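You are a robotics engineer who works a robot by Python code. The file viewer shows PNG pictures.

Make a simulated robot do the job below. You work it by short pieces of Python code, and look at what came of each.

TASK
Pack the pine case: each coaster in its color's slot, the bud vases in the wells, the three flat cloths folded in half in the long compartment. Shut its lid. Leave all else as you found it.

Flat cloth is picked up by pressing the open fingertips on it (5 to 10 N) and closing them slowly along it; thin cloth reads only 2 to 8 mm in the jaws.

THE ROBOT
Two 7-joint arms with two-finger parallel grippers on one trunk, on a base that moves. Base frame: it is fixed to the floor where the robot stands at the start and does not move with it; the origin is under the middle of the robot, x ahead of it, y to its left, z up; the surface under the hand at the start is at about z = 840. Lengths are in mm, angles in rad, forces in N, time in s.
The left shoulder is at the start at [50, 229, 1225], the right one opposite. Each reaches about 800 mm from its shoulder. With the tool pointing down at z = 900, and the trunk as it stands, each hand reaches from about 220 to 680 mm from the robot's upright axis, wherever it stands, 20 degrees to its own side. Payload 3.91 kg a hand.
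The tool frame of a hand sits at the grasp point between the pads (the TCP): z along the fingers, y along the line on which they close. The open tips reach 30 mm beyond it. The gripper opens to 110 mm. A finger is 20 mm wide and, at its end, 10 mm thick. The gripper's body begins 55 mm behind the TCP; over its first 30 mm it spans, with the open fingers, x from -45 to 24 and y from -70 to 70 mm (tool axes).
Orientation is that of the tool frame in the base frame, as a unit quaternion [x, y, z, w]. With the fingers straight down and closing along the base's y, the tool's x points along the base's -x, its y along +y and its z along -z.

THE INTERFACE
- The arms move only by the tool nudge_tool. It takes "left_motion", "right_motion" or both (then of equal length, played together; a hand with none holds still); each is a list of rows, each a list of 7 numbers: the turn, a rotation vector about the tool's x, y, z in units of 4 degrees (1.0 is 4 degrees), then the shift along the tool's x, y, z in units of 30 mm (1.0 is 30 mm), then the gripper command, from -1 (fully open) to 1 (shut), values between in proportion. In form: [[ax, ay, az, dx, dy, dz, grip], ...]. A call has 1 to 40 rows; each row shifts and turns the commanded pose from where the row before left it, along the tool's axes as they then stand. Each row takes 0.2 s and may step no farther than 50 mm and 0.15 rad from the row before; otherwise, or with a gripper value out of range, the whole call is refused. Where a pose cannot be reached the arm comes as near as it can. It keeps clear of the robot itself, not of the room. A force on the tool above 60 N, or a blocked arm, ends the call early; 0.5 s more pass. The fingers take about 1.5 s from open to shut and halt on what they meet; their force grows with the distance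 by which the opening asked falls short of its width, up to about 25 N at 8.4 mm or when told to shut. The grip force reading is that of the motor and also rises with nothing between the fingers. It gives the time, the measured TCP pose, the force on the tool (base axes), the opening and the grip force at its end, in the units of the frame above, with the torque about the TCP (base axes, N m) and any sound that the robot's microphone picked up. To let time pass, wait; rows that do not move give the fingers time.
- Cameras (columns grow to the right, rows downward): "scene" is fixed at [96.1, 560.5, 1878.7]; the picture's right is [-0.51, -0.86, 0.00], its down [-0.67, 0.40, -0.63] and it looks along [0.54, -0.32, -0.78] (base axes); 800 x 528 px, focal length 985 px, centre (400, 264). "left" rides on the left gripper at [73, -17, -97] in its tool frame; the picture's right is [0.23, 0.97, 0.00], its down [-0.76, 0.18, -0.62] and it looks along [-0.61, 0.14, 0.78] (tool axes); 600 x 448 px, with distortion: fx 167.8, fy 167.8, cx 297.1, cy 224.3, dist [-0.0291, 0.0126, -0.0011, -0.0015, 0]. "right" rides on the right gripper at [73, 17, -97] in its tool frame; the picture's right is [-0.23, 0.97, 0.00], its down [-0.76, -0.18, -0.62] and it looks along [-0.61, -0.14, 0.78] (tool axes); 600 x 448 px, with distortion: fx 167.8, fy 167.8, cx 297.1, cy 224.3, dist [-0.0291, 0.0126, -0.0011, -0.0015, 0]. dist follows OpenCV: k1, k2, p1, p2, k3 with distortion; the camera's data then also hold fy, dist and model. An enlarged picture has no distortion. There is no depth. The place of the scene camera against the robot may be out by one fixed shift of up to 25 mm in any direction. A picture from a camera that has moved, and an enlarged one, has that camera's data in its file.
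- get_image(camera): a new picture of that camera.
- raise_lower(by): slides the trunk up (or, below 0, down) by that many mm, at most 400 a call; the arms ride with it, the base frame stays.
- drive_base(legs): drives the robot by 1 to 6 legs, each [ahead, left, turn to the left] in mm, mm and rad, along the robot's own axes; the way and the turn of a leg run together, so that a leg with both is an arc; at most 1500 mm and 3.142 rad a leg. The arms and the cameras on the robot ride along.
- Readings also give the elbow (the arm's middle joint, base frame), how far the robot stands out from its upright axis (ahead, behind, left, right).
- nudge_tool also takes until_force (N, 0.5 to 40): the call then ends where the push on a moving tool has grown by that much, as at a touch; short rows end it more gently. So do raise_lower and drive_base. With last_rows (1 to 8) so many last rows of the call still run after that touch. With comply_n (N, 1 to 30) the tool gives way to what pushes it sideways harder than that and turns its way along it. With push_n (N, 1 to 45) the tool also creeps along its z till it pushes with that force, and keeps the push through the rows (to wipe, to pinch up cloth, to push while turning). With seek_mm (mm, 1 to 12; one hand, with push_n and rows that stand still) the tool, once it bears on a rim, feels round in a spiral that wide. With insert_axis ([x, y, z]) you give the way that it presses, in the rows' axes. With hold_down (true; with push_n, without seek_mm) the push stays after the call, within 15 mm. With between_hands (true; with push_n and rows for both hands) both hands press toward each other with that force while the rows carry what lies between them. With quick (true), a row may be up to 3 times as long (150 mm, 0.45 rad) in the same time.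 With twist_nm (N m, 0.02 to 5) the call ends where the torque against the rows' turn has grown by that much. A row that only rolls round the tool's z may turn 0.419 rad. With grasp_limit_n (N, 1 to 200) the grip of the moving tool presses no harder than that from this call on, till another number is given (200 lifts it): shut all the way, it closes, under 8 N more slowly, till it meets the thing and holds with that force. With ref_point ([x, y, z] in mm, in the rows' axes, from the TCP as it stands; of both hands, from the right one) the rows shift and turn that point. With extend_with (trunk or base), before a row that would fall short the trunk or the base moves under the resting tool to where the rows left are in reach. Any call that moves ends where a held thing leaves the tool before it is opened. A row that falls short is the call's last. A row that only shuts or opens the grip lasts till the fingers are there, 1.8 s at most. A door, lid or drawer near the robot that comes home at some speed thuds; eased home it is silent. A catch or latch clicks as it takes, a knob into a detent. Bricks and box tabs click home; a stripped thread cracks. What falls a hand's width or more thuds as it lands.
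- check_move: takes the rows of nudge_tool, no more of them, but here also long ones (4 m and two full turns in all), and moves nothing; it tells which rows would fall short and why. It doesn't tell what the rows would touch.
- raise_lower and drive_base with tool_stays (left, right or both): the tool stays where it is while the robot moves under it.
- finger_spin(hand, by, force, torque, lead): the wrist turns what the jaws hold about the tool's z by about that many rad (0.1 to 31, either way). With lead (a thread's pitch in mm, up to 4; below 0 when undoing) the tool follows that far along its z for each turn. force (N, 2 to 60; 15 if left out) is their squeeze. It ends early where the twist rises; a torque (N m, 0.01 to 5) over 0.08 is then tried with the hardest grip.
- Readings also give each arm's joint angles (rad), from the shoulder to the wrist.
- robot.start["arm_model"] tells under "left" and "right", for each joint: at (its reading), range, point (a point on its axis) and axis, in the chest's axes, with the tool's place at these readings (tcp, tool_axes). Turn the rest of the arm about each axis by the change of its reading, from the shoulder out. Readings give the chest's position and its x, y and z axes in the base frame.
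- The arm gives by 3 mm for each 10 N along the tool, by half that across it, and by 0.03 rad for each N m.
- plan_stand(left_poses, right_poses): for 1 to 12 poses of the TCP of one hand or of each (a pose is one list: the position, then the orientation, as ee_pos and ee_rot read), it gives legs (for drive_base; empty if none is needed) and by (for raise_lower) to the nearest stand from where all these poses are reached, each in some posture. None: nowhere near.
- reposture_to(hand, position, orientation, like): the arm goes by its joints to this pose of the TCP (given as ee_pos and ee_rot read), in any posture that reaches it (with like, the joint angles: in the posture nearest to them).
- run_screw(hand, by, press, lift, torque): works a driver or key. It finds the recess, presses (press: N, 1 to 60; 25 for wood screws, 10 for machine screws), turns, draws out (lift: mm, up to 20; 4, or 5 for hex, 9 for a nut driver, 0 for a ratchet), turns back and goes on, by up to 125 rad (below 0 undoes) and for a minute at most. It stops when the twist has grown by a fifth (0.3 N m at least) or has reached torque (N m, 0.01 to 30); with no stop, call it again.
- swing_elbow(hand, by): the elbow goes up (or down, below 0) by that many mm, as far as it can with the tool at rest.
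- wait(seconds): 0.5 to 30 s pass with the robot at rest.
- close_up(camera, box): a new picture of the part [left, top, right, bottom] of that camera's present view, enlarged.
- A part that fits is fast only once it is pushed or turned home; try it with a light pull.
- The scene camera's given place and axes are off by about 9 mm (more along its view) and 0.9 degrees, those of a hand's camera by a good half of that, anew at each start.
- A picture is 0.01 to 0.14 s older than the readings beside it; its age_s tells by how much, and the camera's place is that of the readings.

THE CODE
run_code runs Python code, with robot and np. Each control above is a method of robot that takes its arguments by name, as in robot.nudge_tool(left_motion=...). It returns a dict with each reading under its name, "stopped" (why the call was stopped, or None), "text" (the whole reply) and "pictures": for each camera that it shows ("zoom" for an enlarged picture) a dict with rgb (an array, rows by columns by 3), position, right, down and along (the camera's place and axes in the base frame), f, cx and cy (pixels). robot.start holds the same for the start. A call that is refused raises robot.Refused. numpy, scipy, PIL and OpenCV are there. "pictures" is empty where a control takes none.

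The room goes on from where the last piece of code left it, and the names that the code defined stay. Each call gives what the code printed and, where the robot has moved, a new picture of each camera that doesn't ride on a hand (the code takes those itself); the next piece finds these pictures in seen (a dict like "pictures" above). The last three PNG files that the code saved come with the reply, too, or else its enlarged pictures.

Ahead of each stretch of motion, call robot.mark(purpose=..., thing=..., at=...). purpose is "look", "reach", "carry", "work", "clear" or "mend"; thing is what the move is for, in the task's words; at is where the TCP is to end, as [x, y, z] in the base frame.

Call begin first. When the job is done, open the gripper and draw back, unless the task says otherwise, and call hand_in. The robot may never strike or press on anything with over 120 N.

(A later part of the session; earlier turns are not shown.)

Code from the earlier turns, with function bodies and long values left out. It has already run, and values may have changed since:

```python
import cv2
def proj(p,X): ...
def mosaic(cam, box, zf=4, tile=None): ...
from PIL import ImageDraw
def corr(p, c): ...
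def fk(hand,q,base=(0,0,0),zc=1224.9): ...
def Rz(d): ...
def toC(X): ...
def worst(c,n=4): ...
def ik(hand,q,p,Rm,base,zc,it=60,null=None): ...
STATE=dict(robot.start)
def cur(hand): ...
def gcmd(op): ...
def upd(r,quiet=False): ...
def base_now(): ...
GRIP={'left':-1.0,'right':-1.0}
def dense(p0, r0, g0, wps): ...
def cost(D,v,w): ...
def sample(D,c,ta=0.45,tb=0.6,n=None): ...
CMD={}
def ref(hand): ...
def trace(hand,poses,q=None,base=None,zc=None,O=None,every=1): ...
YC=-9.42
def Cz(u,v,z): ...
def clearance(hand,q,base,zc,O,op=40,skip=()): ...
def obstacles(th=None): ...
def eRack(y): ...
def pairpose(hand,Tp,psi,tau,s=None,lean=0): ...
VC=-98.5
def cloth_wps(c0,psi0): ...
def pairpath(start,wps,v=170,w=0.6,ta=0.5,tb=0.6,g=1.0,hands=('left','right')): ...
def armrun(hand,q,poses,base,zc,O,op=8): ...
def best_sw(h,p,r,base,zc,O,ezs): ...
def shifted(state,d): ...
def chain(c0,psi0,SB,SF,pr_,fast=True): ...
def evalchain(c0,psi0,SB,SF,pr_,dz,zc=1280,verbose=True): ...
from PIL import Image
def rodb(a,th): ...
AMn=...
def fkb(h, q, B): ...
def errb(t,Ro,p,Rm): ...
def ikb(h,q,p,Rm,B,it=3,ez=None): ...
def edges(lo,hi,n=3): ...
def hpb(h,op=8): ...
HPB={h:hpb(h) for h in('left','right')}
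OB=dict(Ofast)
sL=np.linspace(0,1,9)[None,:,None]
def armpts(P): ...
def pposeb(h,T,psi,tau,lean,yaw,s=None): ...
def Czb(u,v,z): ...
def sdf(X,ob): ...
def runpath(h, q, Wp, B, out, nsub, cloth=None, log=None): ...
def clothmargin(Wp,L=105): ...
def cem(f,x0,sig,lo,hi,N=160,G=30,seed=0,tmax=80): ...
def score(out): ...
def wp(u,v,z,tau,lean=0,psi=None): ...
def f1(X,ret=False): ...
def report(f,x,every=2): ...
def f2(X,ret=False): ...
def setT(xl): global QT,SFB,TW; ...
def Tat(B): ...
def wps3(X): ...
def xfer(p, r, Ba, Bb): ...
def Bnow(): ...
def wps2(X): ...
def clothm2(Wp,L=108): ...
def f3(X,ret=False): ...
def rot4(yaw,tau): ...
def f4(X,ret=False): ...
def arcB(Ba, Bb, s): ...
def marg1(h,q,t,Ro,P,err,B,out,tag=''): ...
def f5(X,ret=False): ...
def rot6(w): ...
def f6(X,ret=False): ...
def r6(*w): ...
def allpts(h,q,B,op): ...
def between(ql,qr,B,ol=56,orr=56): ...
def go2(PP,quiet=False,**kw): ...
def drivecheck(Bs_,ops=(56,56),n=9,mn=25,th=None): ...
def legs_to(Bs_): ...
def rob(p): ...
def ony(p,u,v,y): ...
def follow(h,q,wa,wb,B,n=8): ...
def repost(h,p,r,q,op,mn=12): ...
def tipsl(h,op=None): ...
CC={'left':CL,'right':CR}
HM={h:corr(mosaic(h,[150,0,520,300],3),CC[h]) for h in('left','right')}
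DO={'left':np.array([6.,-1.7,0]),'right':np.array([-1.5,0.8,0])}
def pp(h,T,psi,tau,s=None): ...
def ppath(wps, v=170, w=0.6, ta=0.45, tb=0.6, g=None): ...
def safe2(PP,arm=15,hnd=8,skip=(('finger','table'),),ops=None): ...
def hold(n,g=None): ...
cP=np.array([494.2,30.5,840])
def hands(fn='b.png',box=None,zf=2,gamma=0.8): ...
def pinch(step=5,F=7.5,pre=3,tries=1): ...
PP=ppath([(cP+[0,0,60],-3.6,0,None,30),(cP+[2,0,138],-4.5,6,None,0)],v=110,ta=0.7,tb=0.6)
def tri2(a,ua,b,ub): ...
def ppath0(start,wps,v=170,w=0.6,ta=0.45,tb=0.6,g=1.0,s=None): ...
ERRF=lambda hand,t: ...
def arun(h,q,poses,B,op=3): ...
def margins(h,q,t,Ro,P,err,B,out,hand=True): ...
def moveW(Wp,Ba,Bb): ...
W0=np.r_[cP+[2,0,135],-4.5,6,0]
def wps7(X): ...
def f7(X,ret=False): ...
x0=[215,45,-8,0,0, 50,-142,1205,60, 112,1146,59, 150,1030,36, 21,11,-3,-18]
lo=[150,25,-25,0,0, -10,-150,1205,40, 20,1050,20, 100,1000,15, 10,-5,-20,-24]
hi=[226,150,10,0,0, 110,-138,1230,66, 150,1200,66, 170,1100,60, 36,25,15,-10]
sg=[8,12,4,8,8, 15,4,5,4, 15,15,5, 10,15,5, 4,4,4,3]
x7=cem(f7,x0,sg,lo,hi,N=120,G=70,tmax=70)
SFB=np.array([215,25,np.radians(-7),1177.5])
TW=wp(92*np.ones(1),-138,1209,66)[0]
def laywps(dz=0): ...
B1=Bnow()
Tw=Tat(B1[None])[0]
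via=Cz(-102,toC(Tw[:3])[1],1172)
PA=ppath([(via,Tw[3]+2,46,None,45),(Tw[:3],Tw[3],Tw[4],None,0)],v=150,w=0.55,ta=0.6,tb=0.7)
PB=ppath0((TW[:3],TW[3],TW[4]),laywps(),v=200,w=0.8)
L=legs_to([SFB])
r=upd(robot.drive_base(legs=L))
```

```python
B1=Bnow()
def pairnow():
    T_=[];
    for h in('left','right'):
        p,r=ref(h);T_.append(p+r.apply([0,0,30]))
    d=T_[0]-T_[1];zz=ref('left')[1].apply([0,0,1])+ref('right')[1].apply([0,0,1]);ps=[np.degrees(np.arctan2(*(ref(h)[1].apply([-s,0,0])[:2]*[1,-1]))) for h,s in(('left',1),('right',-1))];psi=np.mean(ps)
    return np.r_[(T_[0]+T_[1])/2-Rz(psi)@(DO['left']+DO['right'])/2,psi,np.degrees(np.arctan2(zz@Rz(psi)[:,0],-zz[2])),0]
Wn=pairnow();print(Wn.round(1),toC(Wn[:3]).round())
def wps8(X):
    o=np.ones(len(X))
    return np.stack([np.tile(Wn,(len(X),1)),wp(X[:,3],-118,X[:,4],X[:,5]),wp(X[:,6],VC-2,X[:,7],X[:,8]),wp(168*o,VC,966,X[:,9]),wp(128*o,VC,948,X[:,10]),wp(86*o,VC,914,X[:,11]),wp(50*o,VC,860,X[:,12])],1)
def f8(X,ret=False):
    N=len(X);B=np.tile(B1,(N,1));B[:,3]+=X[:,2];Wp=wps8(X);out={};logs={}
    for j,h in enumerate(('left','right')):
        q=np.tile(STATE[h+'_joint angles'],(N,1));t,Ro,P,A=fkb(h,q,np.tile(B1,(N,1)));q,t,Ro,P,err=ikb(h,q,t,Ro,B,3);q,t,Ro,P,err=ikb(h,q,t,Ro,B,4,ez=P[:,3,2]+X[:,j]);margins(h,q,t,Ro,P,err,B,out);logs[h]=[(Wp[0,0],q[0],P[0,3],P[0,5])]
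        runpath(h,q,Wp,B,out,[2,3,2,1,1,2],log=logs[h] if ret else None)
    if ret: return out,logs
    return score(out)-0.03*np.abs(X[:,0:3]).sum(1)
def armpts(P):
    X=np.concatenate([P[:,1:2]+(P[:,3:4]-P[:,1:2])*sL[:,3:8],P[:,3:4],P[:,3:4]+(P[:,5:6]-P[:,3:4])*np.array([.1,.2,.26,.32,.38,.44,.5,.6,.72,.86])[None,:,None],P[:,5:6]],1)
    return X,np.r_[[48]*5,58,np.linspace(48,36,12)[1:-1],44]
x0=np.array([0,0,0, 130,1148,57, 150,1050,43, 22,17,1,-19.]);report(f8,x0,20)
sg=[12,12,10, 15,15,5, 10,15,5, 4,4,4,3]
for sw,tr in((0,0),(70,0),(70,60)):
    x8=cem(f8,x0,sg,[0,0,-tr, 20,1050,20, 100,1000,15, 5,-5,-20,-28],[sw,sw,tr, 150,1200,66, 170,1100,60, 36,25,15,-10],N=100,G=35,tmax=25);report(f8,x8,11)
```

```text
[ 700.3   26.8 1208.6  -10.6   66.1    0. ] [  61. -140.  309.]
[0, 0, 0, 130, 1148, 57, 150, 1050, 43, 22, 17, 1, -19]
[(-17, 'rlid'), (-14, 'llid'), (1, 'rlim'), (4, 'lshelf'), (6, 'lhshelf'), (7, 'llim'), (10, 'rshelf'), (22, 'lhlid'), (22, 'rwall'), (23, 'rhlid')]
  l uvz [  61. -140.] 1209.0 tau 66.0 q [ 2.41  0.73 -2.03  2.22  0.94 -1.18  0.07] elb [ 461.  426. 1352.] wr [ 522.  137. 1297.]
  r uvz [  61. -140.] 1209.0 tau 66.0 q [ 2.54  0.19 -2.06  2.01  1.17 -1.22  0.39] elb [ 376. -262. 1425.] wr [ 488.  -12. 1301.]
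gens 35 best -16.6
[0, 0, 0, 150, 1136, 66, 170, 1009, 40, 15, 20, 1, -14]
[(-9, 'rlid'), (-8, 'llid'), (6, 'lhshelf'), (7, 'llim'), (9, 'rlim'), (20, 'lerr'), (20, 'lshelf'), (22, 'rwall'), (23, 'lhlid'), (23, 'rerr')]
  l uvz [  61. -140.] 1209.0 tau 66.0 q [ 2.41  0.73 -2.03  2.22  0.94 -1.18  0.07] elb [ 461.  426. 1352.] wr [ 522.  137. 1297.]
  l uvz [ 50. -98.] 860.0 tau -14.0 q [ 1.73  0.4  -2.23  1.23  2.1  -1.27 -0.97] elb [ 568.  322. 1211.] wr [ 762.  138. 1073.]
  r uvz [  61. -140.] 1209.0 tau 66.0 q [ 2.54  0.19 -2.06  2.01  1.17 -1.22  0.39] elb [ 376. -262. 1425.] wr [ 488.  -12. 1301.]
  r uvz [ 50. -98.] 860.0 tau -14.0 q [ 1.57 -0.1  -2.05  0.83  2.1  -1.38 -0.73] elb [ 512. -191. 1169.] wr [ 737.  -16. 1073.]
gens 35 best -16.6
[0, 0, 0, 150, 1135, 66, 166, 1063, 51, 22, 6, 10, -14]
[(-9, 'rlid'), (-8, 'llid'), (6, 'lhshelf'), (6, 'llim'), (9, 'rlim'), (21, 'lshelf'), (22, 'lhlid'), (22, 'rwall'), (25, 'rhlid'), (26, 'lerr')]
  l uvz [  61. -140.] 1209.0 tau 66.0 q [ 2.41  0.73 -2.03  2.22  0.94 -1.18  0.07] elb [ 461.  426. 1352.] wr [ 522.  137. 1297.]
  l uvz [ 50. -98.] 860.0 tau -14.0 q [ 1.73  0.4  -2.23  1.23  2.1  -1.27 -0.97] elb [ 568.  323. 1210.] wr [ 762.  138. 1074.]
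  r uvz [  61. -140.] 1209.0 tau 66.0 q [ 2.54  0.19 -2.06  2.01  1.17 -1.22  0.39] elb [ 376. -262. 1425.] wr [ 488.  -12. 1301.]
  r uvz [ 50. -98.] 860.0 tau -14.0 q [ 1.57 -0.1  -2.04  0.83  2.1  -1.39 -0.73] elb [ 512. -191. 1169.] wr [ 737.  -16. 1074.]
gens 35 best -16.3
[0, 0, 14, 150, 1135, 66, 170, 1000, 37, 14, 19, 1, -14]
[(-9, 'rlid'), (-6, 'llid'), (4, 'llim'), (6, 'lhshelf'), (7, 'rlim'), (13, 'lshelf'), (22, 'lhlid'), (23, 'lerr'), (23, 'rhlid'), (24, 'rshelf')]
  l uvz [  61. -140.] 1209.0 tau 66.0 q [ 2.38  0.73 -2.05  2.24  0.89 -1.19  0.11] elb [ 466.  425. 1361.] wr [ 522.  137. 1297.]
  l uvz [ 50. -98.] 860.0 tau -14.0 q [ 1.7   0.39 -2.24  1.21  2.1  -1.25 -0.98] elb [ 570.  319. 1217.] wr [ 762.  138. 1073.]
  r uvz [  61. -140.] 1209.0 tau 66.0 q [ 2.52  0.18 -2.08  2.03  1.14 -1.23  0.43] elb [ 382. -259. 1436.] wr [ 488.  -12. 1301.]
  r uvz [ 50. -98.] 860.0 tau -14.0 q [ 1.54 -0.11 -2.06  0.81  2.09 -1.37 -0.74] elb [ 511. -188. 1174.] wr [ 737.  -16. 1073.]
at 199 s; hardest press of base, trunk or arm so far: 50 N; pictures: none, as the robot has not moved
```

```python
def laywps(dz=0):
    return [(Cz(148,-116,1138),YC,65,None,40),(Cz(168,VC,1035+dz),YC,46,None,35),(Cz(168,VC,966+dz),YC,23,None,10),(Cz(128,VC,948+dz),YC,16,None,20),(Cz(86,VC,914+dz),YC,1,None,20),(Cz(56,VC,876+dz),YC,-11,None,10),(Cz(50,VC,860+dz),YC,-14,None,0)]
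def pslow(wps,v=170,w=0.6,vlow=85,zlow=1000,ta=0.6,tb=0.6):
    Ds={h:dense(*ref(h),GRIP[h],[(*pp(h,a,b,c),gg,bl) for a,b,c,gg,bl in wps]) for h in('left','right')}
    c=np.max([cost(D,np.interp(D[1:,2],[zlow,zlow+70],[vlow,v]),w) for D in Ds.values()],0);return {h:sample(D,c,ta,tb) for h,D in Ds.items()}
PB=pslow(laywps());print(len(PB['left']))
for h in PB: trace(h,[(p,r,gcmd(3)) for p,r,g in PB[h]],every=2)
```

```text
22
0 [ 698.  106. 1217.] [ 463.  426. 1350.] [ 2.4   0.73 -2.04  2.21  0.92 -1.17  0.07] [('body-shelf', 27), ('wrist-shelf', 60), ('fore-shelf', 68)]
2 [ 732.  109. 1190.] [ 479.  421. 1335.] [ 2.31  0.72 -2.09  2.13  0.82 -1.11  0.08] [('wrist-shelf', 49), ('body-shelf', 53), ('fore-shelf', 57)]
4 [ 778.  115. 1145.] [ 500.  411. 1313.] [ 2.19  0.69 -2.14  1.98  0.76 -1.    0.07] [('body-knob', 40), ('fore-shelf', 55), ('body-lidF', 56)]
6 [ 801.  123. 1086.] [ 516.  397. 1299.] [ 2.11  0.64 -2.19  1.83  0.93 -0.89 -0.07] [('body-lidF', 42), ('wrist-knob', 45), ('body-knob', 51)]
8 [ 813.  127. 1037.] [ 531.  376. 1288.] [ 2.04  0.57 -2.22  1.65  1.26 -0.83 -0.33] [('elbow-bracketL', 46), ('wrist-knob', 49), ('fore-shelf', 51)]
10 [ 818.  126. 1001.] [ 547.  352. 1270.] [ 1.95  0.5  -2.19  1.44  1.59 -0.91 -0.63] [('elbow-bracketL', 44), ('elbow-shelf', 50), ('fore-shelf', 53)]
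12 [796. 130. 982.] [ 550.  352. 1262.] [ 1.92  0.5  -2.18  1.44  1.7  -0.98 -0.7 ] [('elbow-bracketL', 46), ('fore-knob', 48), ('elbow-shelf', 53)]
14 [770. 134. 963.] [ 552.  352. 1254.] [ 1.89  0.5  -2.17  1.43  1.8  -1.07 -0.76] [('fore-knob', 39), ('elbow-bracketL', 49), ('fore-lidF', 55)]
16 [748. 138. 939.] [ 559.  344. 1238.] [ 1.82  0.47 -2.15  1.36  1.91 -1.18 -0.84] [('fore-knob', 30), ('fore-lidF', 41), ('elbow-bracketL', 57)]
18 [731. 141. 912.] [ 565.  333. 1217.] [ 1.75  0.44 -2.15  1.27  2.   -1.27 -0.91] [('fore-knob', 19), ('fore-lidF', 21), ('fore-lid', 42)]
20 [723. 142. 891.] [ 569.  324. 1200.] [ 1.69  0.41 -2.15  1.21  2.04 -1.31 -0.95] [('fore-lidF', 5), ('fore-knob', 11), ('finger-table', 21)]
21 [722. 142. 888.] [ 569.  323. 1198.] [ 1.68  0.41 -2.15  1.2   2.04 -1.32 -0.96] [('fore-lidF', 3), ('fore-knob', 10), ('finger-table', 18)]
0 [ 663.  -44. 1220.] [ 380. -260. 1423.] [ 2.53  0.18 -2.07  2.    1.16 -1.22  0.39] [('body-shelf', 32), ('elbow-rightwall', 43), ('upper-rightwall', 53)]
2 [ 699.  -40. 1193.] [ 406. -249. 1405.] [ 2.43  0.13 -2.13  1.9   1.08 -1.16  0.4 ] [('body-shelf', 50), ('elbow-rightwall', 55), ('wrist-shelf', 65)]
4 [ 746.  -34. 1149.] [ 440. -234. 1373.] [ 2.29  0.07 -2.19  1.73  1.03 -1.08  0.37] [('body-lidF', 56), ('fore-shelf', 57), ('body-lidR', 62)]
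6 [ 769.  -26. 1089.] [ 467. -224. 1336.] [ 2.15  0.02 -2.2   1.55  1.18 -0.99  0.2 ] [('body-lidF', 38), ('fore-shelf', 52), ('body-lidR', 54)]
8 [ 781.  -22. 1040.] [ 486. -219. 1299.] [ 2.01 -0.   -2.17  1.35  1.43 -0.96 -0.07] [('body-lidF', 50), ('fore-shelf', 56), ('wrist-lidF', 62)]
10 [ 787.  -23. 1005.] [ 500. -212. 1261.] [ 1.88 -0.03 -2.11  1.13  1.66 -1.04 -0.38] [('fore-shelf', 70), ('body-lidF', 70), ('elbow-shelf', 73)]
12 [764. -19. 985.] [ 503. -215. 1250.] [ 1.84 -0.02 -2.07  1.12  1.75 -1.1  -0.44] [('body-lidF', 59), ('fore-lidF', 67), ('fore-lidR', 67)]
14 [738. -15. 967.] [ 505. -217. 1237.] [ 1.79 -0.01 -2.04  1.12  1.84 -1.18 -0.48] [('body-lidF', 48), ('fore-lidF', 56), ('fore-lidR', 56)]
16 [717. -11. 943.] [ 509. -213. 1215.] [ 1.72 -0.03 -2.02  1.04  1.94 -1.27 -0.57] [('fore-lidF', 40), ('fore-lidR', 40), ('body-lidF', 50)]
18 [699.  -8. 916.] [ 512. -204. 1188.] [ 1.63 -0.05 -2.    0.94  2.01 -1.35 -0.65] [('fore-lidF', 20), ('fore-lidR', 20), ('finger-caseN', 40)]
20 [691.  -7. 895.] [ 512. -195. 1168.] [ 1.57 -0.08 -2.    0.85  2.05 -1.4  -0.7 ] [('fore-lidF', 6), ('fore-lidR', 6), ('finger-table', 24)]
21 [690.  -7. 892.] [ 512. -194. 1166.] [ 1.56 -0.09 -2.    0.84  2.05 -1.41 -0.71] [('fore-lidF', 4), ('fore-lidR', 4), ('finger-table', 22)]
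at 199 s; hardest press of base, trunk or arm so far: 50 N; pictures: none, as the robot has not moved
```

```python
for dz in(25,45,65,85):
  for sw in(0,15):
    B=B1.copy();B[3]+=dz
    for h in PB:
        q=np.array(STATE[h+'_joint angles']);p,r=cur(h)
        for s in np.linspace(0,1,5): q,_,_=ik(h,q,p,r.as_matrix(),B[:3],B1[3]+dz*s)
        if sw: q=ikb(h,q[None],p[None],r.as_matrix()[None],B[None],8,ez=np.array([fk(h,q,B[:3],B[3])[2][3][2]+sw]))[0][0]
        print(dz,sw,h,arun(h,q,PB[h],B)[1])
```

```text
25 0 left elb [ 571.  317. 1210.] err 0.0 lim 0.27(4, 1) arm [('fore-lidF', 8), ('fore-knob', 11), ('fore-lid', 32)] hand [('body-shelf', 27), ('finger-caseN', 36)]
25 0 right elb [ 511. -188. 1175.] err 0.0 lim 0.29(2, 22) arm [('fore-lidF', 4), ('fore-lidR', 4), ('fore-lid', 36)] hand [('finger-caseN', 29), ('body-shelf', 32)]
25 15 left elb [ 572.  312. 1216.] err 0.0 lim 0.23(3, 9) arm [('fore-lidF', 11), ('fore-knob', 11), ('fore-shelf', 29)] hand [('body-shelf', 27), ('finger-caseN', 36)]
25 15 right elb [ 511. -185. 1180.] err 0.0 lim 0.26(3, 7) arm [('fore-lidF', 6), ('fore-lidR', 6), ('fore-lid', 37)] hand [('finger-caseN', 29), ('body-shelf', 32)]
45 0 left elb [ 572.  311. 1219.] err 0.0 lim 0.25(4, 1) arm [('fore-knob', 11), ('fore-lidF', 12), ('fore-shelf', 26)] hand [('body-shelf', 27), ('finger-caseN', 36)]
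45 0 right elb [ 509. -181. 1181.] err 0.0 lim 0.27(2, 22) arm [('fore-lidF', 5), ('fore-lidR', 5), ('fore-lid', 35)] hand [('finger-caseN', 29), ('body-shelf', 32)]
45 15 left elb [ 573.  306. 1225.] err 0.0 lim 0.20(3, 10) arm [('fore-knob', 12), ('fore-lidF', 15), ('fore-shelf', 19)] hand [('body-shelf', 27), ('finger-caseN', 36)]
45 15 right elb [ 509. -179. 1186.] err 0.0 lim 0.24(3, 7) arm [('fore-lidF', 6), ('fore-lidR', 6), ('fore-shelf', 36)] hand [('finger-caseN', 29), ('body-shelf', 32)]
65 0 left elb [ 573.  305. 1227.] err 0.0 lim 0.24(4, 1) arm [('fore-knob', 12), ('fore-lidF', 16), ('fore-shelf', 16)] hand [('body-shelf', 27), ('finger-caseN', 36)]
65 0 right elb [ 506. -174. 1187.] err 0.0 lim 0.25(2, 22) arm [('fore-lidF', 5), ('fore-lidR', 5), ('fore-shelf', 32)] hand [('finger-caseN', 29), ('body-shelf', 32)]
65 15 left elb [ 574.  300. 1232.] err 0.0 lim 0.17(3, 10) arm [('fore-shelf', 9), ('fore-knob', 13), ('elbow-shelf', 15)] hand [('body-shelf', 27), ('finger-caseN', 36)]
65 15 right elb [ 507. -171. 1192.] err 0.0 lim 0.21(3, 7) arm [('fore-lidF', 6), ('fore-lidR', 6), ('fore-shelf', 30)] hand [('finger-caseN', 29), ('body-shelf', 32)]
85 0 left elb [ 573.  298. 1234.] err 0.0 lim 0.21(3, 10) arm [('fore-shelf', 6), ('elbow-shelf', 11), ('fore-knob', 12)] hand [('body-shelf', 27), ('finger-caseN', 36)]
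85 0 right elb [ 502. -164. 1193.] err 0.0 lim 0.22(2, 22) arm [('fore-lidF', 4), ('fore-lidR', 4), ('fore-shelf', 27)] hand [('finger-caseN', 29), ('body-shelf', 32)]
85 15 left elb [ 574.  294. 1239.] err 0.0 lim 0.13(3, 10) arm [('fore-shelf', 0), ('elbow-shelf', 8), ('fore-knob', 13)] hand [('body-shelf', 27), ('finger-caseN', 36)]
85 15 right elb [ 503. -162. 1196.] err 0.1 lim 0.19(3, 7) arm [('fore-lidF', 6), ('fore-lidR', 6), ('fore-shelf', 25)] hand [('finger-caseN', 29), ('body-shelf', 32)]
at 199 s; hardest press of base, trunk or arm so far: 50 N; pictures: none, as the robot has not moved
```

```python
def laywps(dz=0,ze=865):
    return [(Cz(148,-116,1138),YC,65,None,40),(Cz(168,VC,1035+dz),YC,46,None,35),(Cz(168,VC,966+dz),YC,23,None,10),(Cz(128,VC,948+dz),YC,16,None,20),(Cz(86,VC,914+dz),YC,1,None,20),(Cz(58,VC,ze+14),YC,-11,None,10),(Cz(52,VC,ze),YC,-13,None,0)]
PB=pslow(laywps(),tb=0.8);safe2(PB,arm=7,hnd=15)
robot.mark(purpose='carry',thing='pink cloth',at=[float(v) for v in Cz(59,VC,894)])
r=go2(PB);print(r['text'][-200:]);hands('b.png',[100,20,500,320])
```

```text
sim 22 rows q [ 1.69  0.41 -2.15  1.21  2.03 -1.31 -0.95] elb [ 568.  325. 1202.] err 0.0 lim 0.3 [('fore-lidF', 7), ('fore-knob', 11), ('body-shelf', 27), ('fore-lid', 28), ('finger-caseN', 39)]
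sim 22 rows q [ 1.57 -0.08 -2.    0.86  2.04 -1.4  -0.7 ] elb [ 512. -196. 1170.] err 0.0 lim 0.32 [('fore-lidF', 7), ('fore-lidR', 7), ('body-shelf', 32), ('finger-caseN', 32), ('body-lidF', 38)]
t 203.7 stopped None base [183.6, 42.0, -0.143] chest [184.2, 38.4, 1178.5]
  left [723.8, 141.2, 893.4] [0.757, 0.644, -0.073, -0.086] F [-0.2, -0.1, 0.1] T [0.02, -0.02, -0.03] op 2.5 gf 7.1 q [1.653, 0.433, -2.075, 1.211, 1.969, -1.342, -0.929] elb [567.9, 329.9, 1193.1]
  right [692.2, -7.6, 896.9] [-0.642, 0.758, 0.088, -0.073] F [0.2, 0.0, 0.3] T [0.01, 0.0, 0.0] op 2.5 gf 3.8 q [1.553, -0.07, -1.955, 0.862, 2.0, -1.41, -0.691] elb [512.0, -198.9, 1166.0]
  extra {"left joints allow a turn about the tool's z of": [2.094, -4.014], "right joints allow a turn about the tool's z of": [3.84, -2.269], 'hardest press of base, trunk or arm so far': '50 N', 'stops so far': 2}
  off aim left [ 0.3 -0.6 -0. ] [ 0.01 -0.05  0.2 ]
  off aim right [ 0.3 -0.3 -0.2] [ 0.15  0.11 -0.07]
420.0, 300.0]
chest position: [184.2, 38.4, 1178.5]
chest axes: [[0.9899, -0.1416, 0.0], [0.1416, 0.9899, 0.0001], [0.0, -0.0001, 1.0]]
hardest press of base, trunk or arm so far: 50 N
stops so far: 2
at 204 s; hardest press of base, trunk or arm so far: 50 N; pictures: scene, b.png
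```

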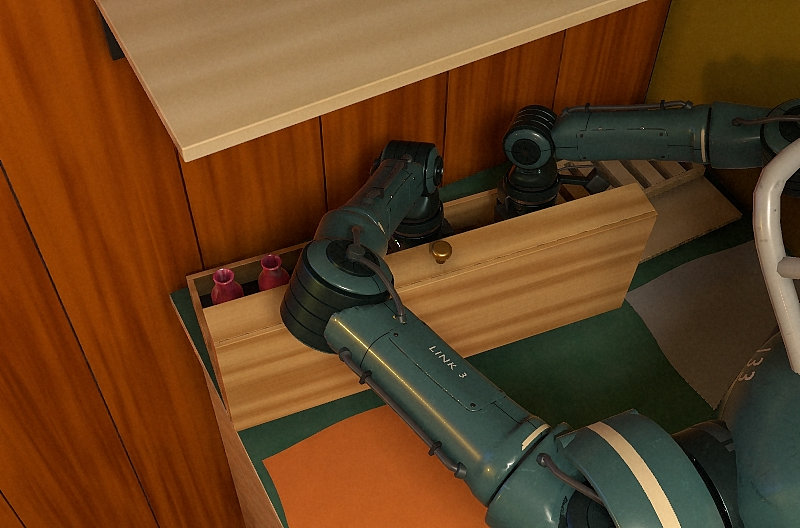

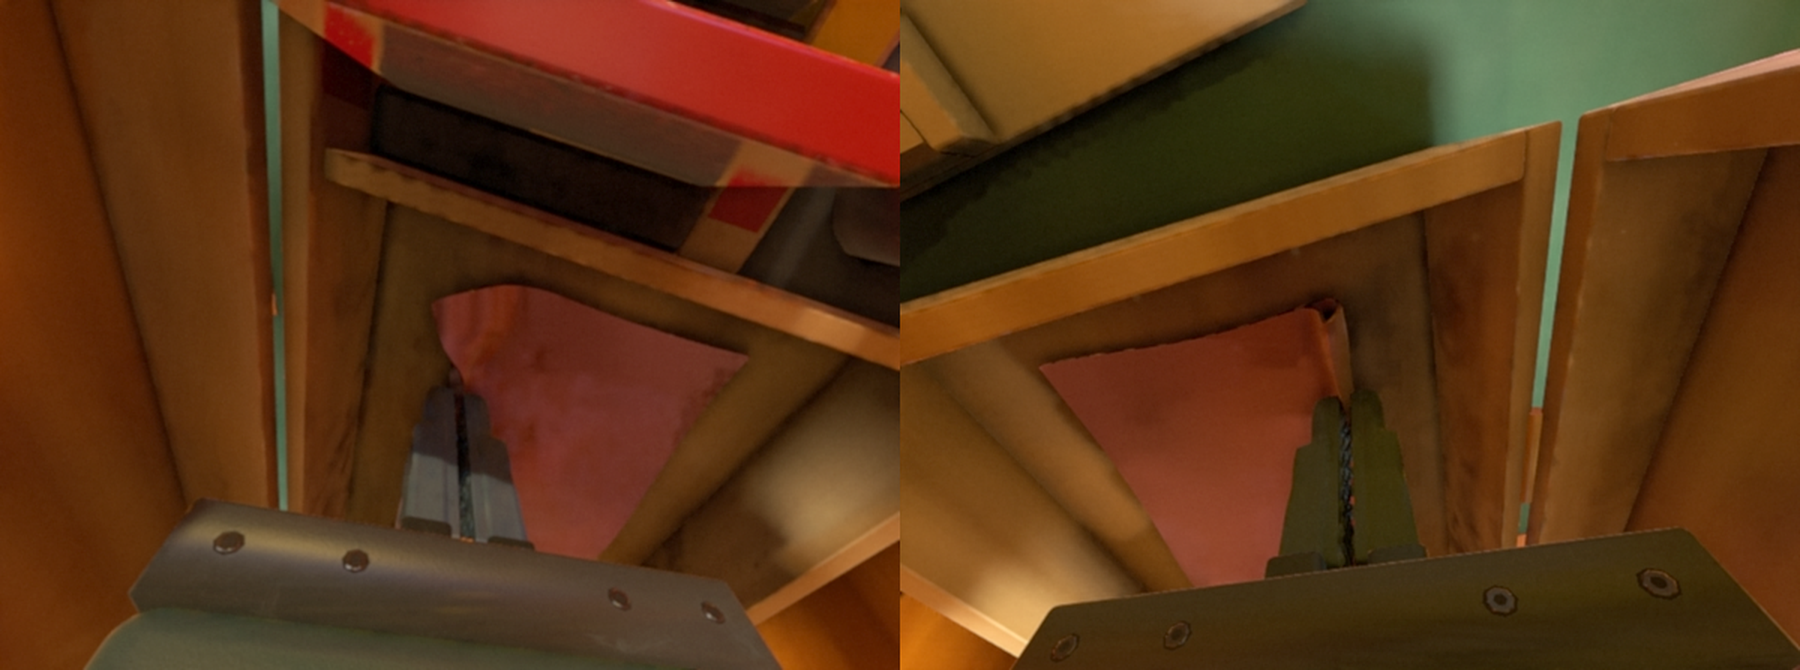

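```python
def caseview(fn,z=847,box=[120,20,480,300],s=3.6,gamma=0.6,zf=3):
    ims=[]
    for h in('left','right'):
        c=corr(mosaic(h,box,zf),CC[h]);c['position']=c['position']-Rz(YC)@DO[h];HM[h]=c
        us=np.arange(200,-10,-1/s);vs=np.arange(70,-265,-1/s);V,U=np.meshgrid(vs,us);Pw=Czb(U.ravel(),V.ravel(),np.full(U.size,z))
        uv=proj(c,Pw).reshape(*U.shape,2).astype(np.float32)-.5;uv[((Pw-c['position'])@c['along']<1).reshape(U.shape)]=-9
        im=cv2.remap(c['rgb'],uv[...,0],uv[...,1],cv2.INTER_LINEAR);im=Image.fromarray((255*(im/255.)**gamma).astype(np.uint8));d=ImageDraw.Draw(im)
        X=lambda u,v:((70-v)*s,(200-u)*s)
        d.line([X(9,45),X(182,45),X(182,-242),X(9,-242),X(9,45)],fill=(0,255,0))
        for u in range(0,200,25):
            d.text((2,X(u,0)[1]-5),str(u),fill=(255,255,255))
            for v in range(50,-260,-25):
                x,y=X(u,v);d.line([x-2,y,x+2,y],fill=(0,255,255));d.line([x,y-2,x,y+2],fill=(0,255,255))
                if u==0: d.text((x-8,4),str(v),fill=(255,255,255))
        ims.append(np.array(im))
    Image.fromarray(np.vstack(ims)).save(fn)
caseview('a.png');hands('b.png',[220,110,440,275],gamma=0.55)
```

```text
at 204 s; hardest press of base, trunk or arm so far: 50 N; pictures: a.png, b.png
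```

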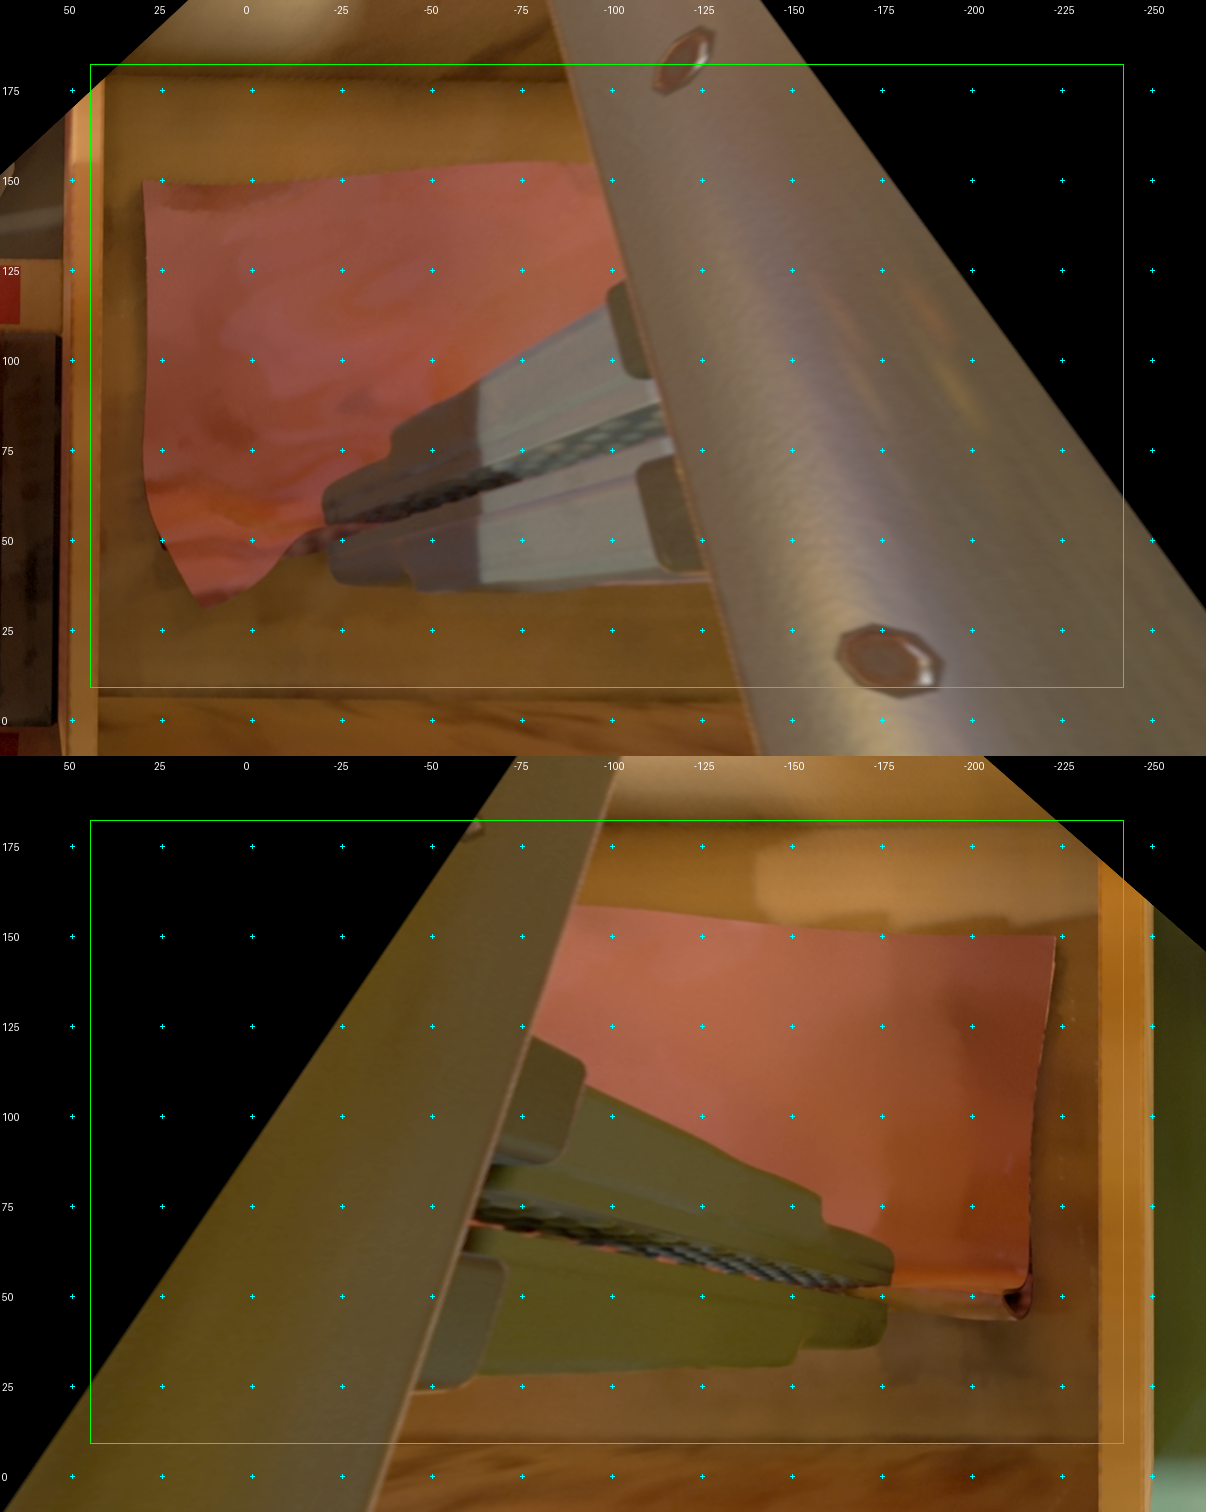

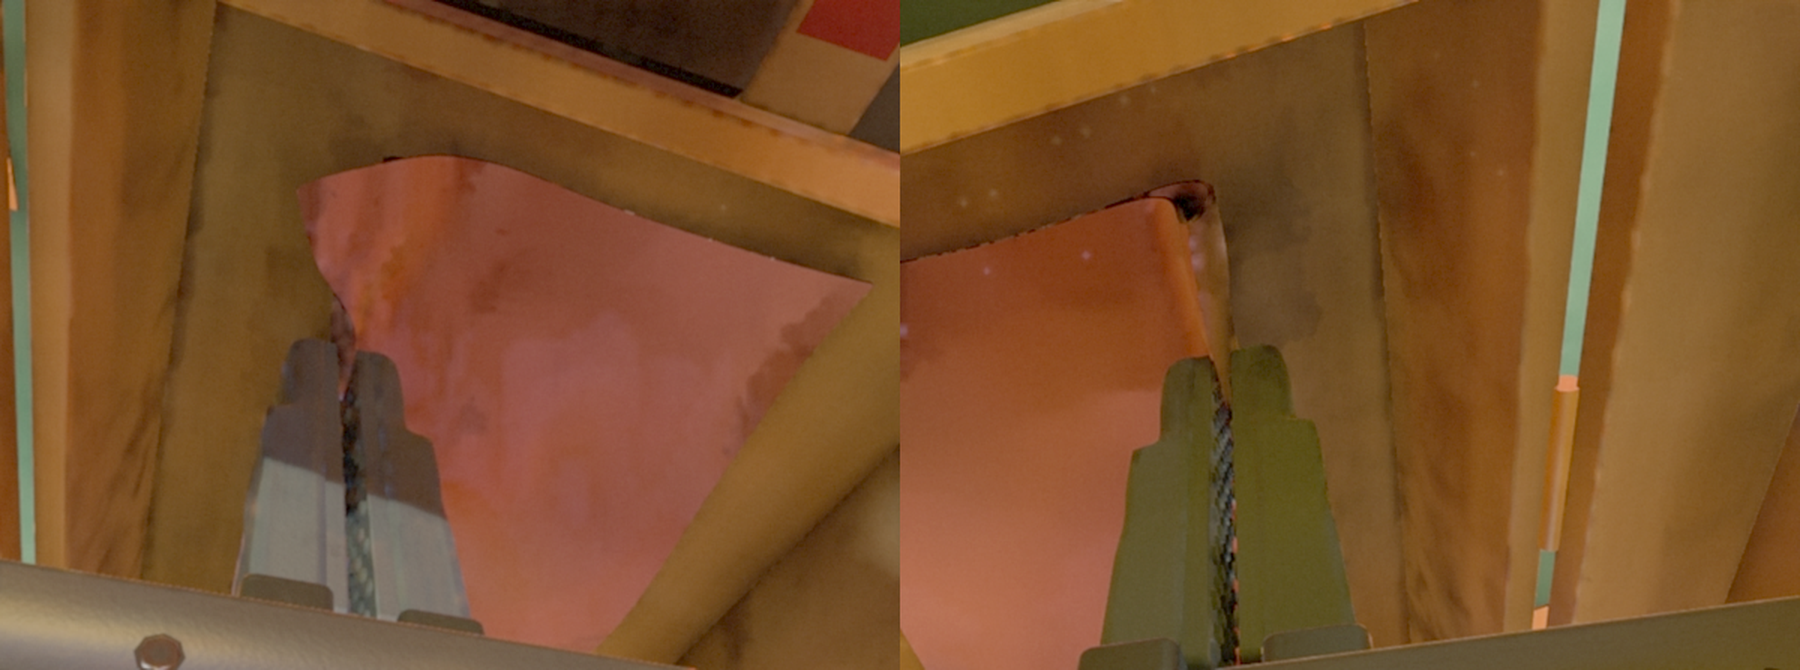

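```python
def letgo(ze=865):
    PP=ppath([(Cz(49,VC,ze+0.5),YC,-13.8,gcmd(14),2),(Cz(41,VC,ze+3),YC,-16,gcmd(22),4),(Cz(46,VC,ze+30),YC,-13,gcmd(30),12),(Cz(100,VC,985),YC,12,gcmd(50),0)],g=gcmd(6))
    Ds={h:dense(*ref(h),gcmd(6),[(*pp(h,a,YC,c),gg,bl) for a,c,gg,bl in[(Cz(49,VC,ze+0.5),-13.8,gcmd(14),2),(Cz(41,VC,ze+3),-16,gcmd(22),4),(Cz(46,VC,ze+30),-13,gcmd(30),12),(Cz(100,VC,985),12,gcmd(50),0)]]) for h in('left','right')}
    c=np.max([cost(D,np.interp(D[1:,2],[ze+36,ze+70],[16,140]),0.6) for D in Ds.values()],0);return {h:sample(D,c,0.3,0.5) for h,D in Ds.items()}
PP=letgo();print([(toC(p+r.apply([0,0,30]))[[0,2]].round(),round((1-g)*55)) for p,r,g in PP['right']]);safe2(PP,arm=3,hnd=8)
robot.mark(purpose='clear',thing='pink cloth',at=[float(v) for v in Cz(94,VC,1014)])
r=go2(PP);print(r['text'][-100:]);caseview('a.png',box=[120,60,480,300]);hands('b.png',[160,70,460,295],gamma=0.55)
```

```text
[(array([ 50., -32.]), 9), (array([ 47., -31.]), 15), (array([ 44., -30.]), 19), (array([ 41., -28.]), 22), (array([ 41., -25.]), 23), (array([ 42., -21.]), 24), (array([ 43., -14.]), 26), (array([47.,  0.]), 30), (array([60., 23.]), 36), (array([74., 46.]), 41), (array([87., 68.]), 46), (array([96., 83.]), 49), (array([99., 88.]), 50)]
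sim 13 rows q [ 1.95  0.57 -2.06  1.53  1.74 -1.18 -0.71] elb [ 540.  374. 1269.] err 0.1 lim 0.49 [('fore-lidF', 2), ('fore-knob', 11), ('finger-caseN', 18), ('fore-lid', 22), ('finger-lidN', 29)]
Traceback (most recent call last):
  File "code129", line 5, in <module>
    PP=letgo();print([(toC(p+r.apply([0,0,30]))[[0,2]].round(),round((1-g)*55)) for p,r,g in PP['right']]);safe2(PP,arm=3,hnd=8)
                                                                                                           ~~~~~^^^^^^^^^^^^^^^^
  File "code114", line 12, in safe2
    assert a>=arm and hh>=hnd and E<2,('unsafe',h,a,hh,E)
           ^^^^^^^^^^^^^^^^^^^^^^^^^^
AssertionError: ('unsafe', 'left', 2.6266933781843136, 18.55258035596077, np.float64(0.05365809905196204))
at 204 s; hardest press of base, trunk or arm so far: 50 N; pictures: none, as the robot has not moved
```

```python
for h in PP:
    print(h,'now',worst(clearance(h,np.array(STATE[h+'_joint angles']),*base_now(),obstacles(),3),2));trace(h,PP[h][:6])
```

```text
left now [('fore-lidF', 2), ('fore-knob', 11)]
0 [722. 142. 894.] [ 568.  330. 1193.] [ 1.65  0.43 -2.07  1.21  1.97 -1.35 -0.93] [('fore-lidF', 2), ('fore-knob', 11), ('fore-lid', 22)]
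1 [720. 142. 894.] [ 568.  330. 1193.] [ 1.65  0.43 -2.07  1.21  1.98 -1.36 -0.93] [('fore-lidF', 2), ('fore-knob', 11), ('finger-table', 22)]
2 [717. 143. 895.] [ 568.  330. 1192.] [ 1.65  0.43 -2.07  1.21  1.99 -1.37 -0.94] [('fore-lidF', 2), ('fore-knob', 11), ('fore-lid', 22)]
3 [715. 143. 897.] [ 568.  331. 1193.] [ 1.66  0.44 -2.07  1.22  2.   -1.38 -0.94] [('fore-lidF', 3), ('fore-knob', 12), ('finger-caseN', 19)]
4 [715. 143. 900.] [ 567.  332. 1195.] [ 1.66  0.44 -2.07  1.22  2.   -1.39 -0.93] [('fore-lidF', 5), ('fore-knob', 12), ('finger-caseN', 18)]
5 [715. 143. 904.] [ 567.  333. 1198.] [ 1.67  0.44 -2.07  1.23  1.99 -1.39 -0.93] [('fore-lidF', 8), ('fore-knob', 14), ('finger-caseN', 18)]
right now [('fore-lidF', 7), ('fore-lidR', 7)]
0 [691.  -7. 897.] [ 512. -198. 1166.] [ 1.55 -0.07 -1.96  0.86  2.   -1.42 -0.69] [('fore-lidF', 6), ('fore-lidR', 6), ('finger-table', 26)]
1 [688.  -7. 898.] [ 512. -198. 1165.] [ 1.55 -0.07 -1.95  0.86  2.01 -1.43 -0.69] [('fore-lidF', 6), ('fore-lidR', 6), ('finger-caseN', 21)]
2 [685.  -6. 899.] [ 512. -199. 1165.] [ 1.55 -0.07 -1.95  0.86  2.02 -1.44 -0.69] [('fore-lidF', 6), ('fore-lidR', 6), ('finger-caseN', 16)]
3 [683.  -6. 901.] [ 512. -199. 1166.] [ 1.55 -0.07 -1.94  0.87  2.03 -1.45 -0.69] [('fore-lidF', 7), ('fore-lidR', 7), ('finger-caseN', 12)]
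4 [683.  -6. 904.] [ 512. -200. 1168.] [ 1.56 -0.07 -1.94  0.87  2.03 -1.45 -0.69] [('fore-lidF', 9), ('fore-lidR', 9), ('finger-caseN', 11)]
5 [684.  -6. 908.] [ 512. -202. 1171.] [ 1.57 -0.06 -1.94  0.89  2.02 -1.45 -0.68] [('finger-caseN', 11), ('fore-lidF', 11), ('fore-lidR', 11)]
at 204 s; hardest press of base, trunk or arm so far: 50 N; pictures: none, as the robot has not moved
```

```python
safe2(PP,arm=2,hnd=8)
robot.mark(purpose='clear',thing='pink cloth',at=[float(v) for v in Cz(94,VC,1014)])
r=go2(PP);print(r['text'][-100:]);caseview('a.png',box=[120,60,480,300]);hands('b.png',[160,70,460,295],gamma=0.55)
```

```text
sim 13 rows q [ 1.95  0.57 -2.06  1.53  1.74 -1.18 -0.71] elb [ 540.  374. 1269.] err 0.1 lim 0.49 [('fore-lidF', 2), ('fore-knob', 11), ('finger-caseN', 18), ('fore-lid', 22), ('finger-lidN', 29)]
sim 13 rows q [ 1.88  0.04 -1.97  1.22  1.81 -1.24 -0.42] elb [ 497. -231. 1265.] err 0.0 lim 0.33 [('fore-lidF', 6), ('fore-lidR', 6), ('finger-caseN', 11), ('finger-lidN', 23), ('body-lidF', 32)]
t 206.9 stopped None base [183.6, 42.0, -0.143] chest [184.3, 38.6, 1177.7]
  left [757.8, 135.7, 1013.1] [0.758, 0.644, 0.068, 0.08] F [-0.3, 0.0, -0.4] T [0.0, -0.07, -0.01] op 49.0 gf 0.0 q [1.95, 0.572, -2.065, 1.529, 1.745, -1.176, -0.703] elb [540.0, 373.8, 1268.0]
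  right [726.8, -13.3, 1017.0] [-0.643, 0.759, -0.08, 0.068] F [0.5, 0.4, 0.1] T [-0.05, 0.06, -0.02] op 48.6 gf 0.0 q [1.897, 0.031, -1.995, 1.225, 1.833, -1.225, -0.426] elb [496.0, -228.7, 1269.0]
  extra {"left joints allow a turn about the tool's z of": [2.269, -3.84], "right joints allow a turn about the tool's z of": [3.665, -2.443], 'hardest press of base, trunk or arm so far': '50 N', 'stops so far': 2}
  off aim left [-0.3 -0.3 -0.4] [-0.01 -0.05  0.12]
  off aim right [ 0.4 -0.3 -0.2] [ 0.01 -0.05 -0.04]
9899, -0.0001], [0.0, 0.0001, 1.0]]
hardest press of base, trunk or arm so far: 50 N
stops so far: 2
at 207 s; hardest press of base, trunk or arm so far: 50 N; pictures: scene, a.png, b.png
```

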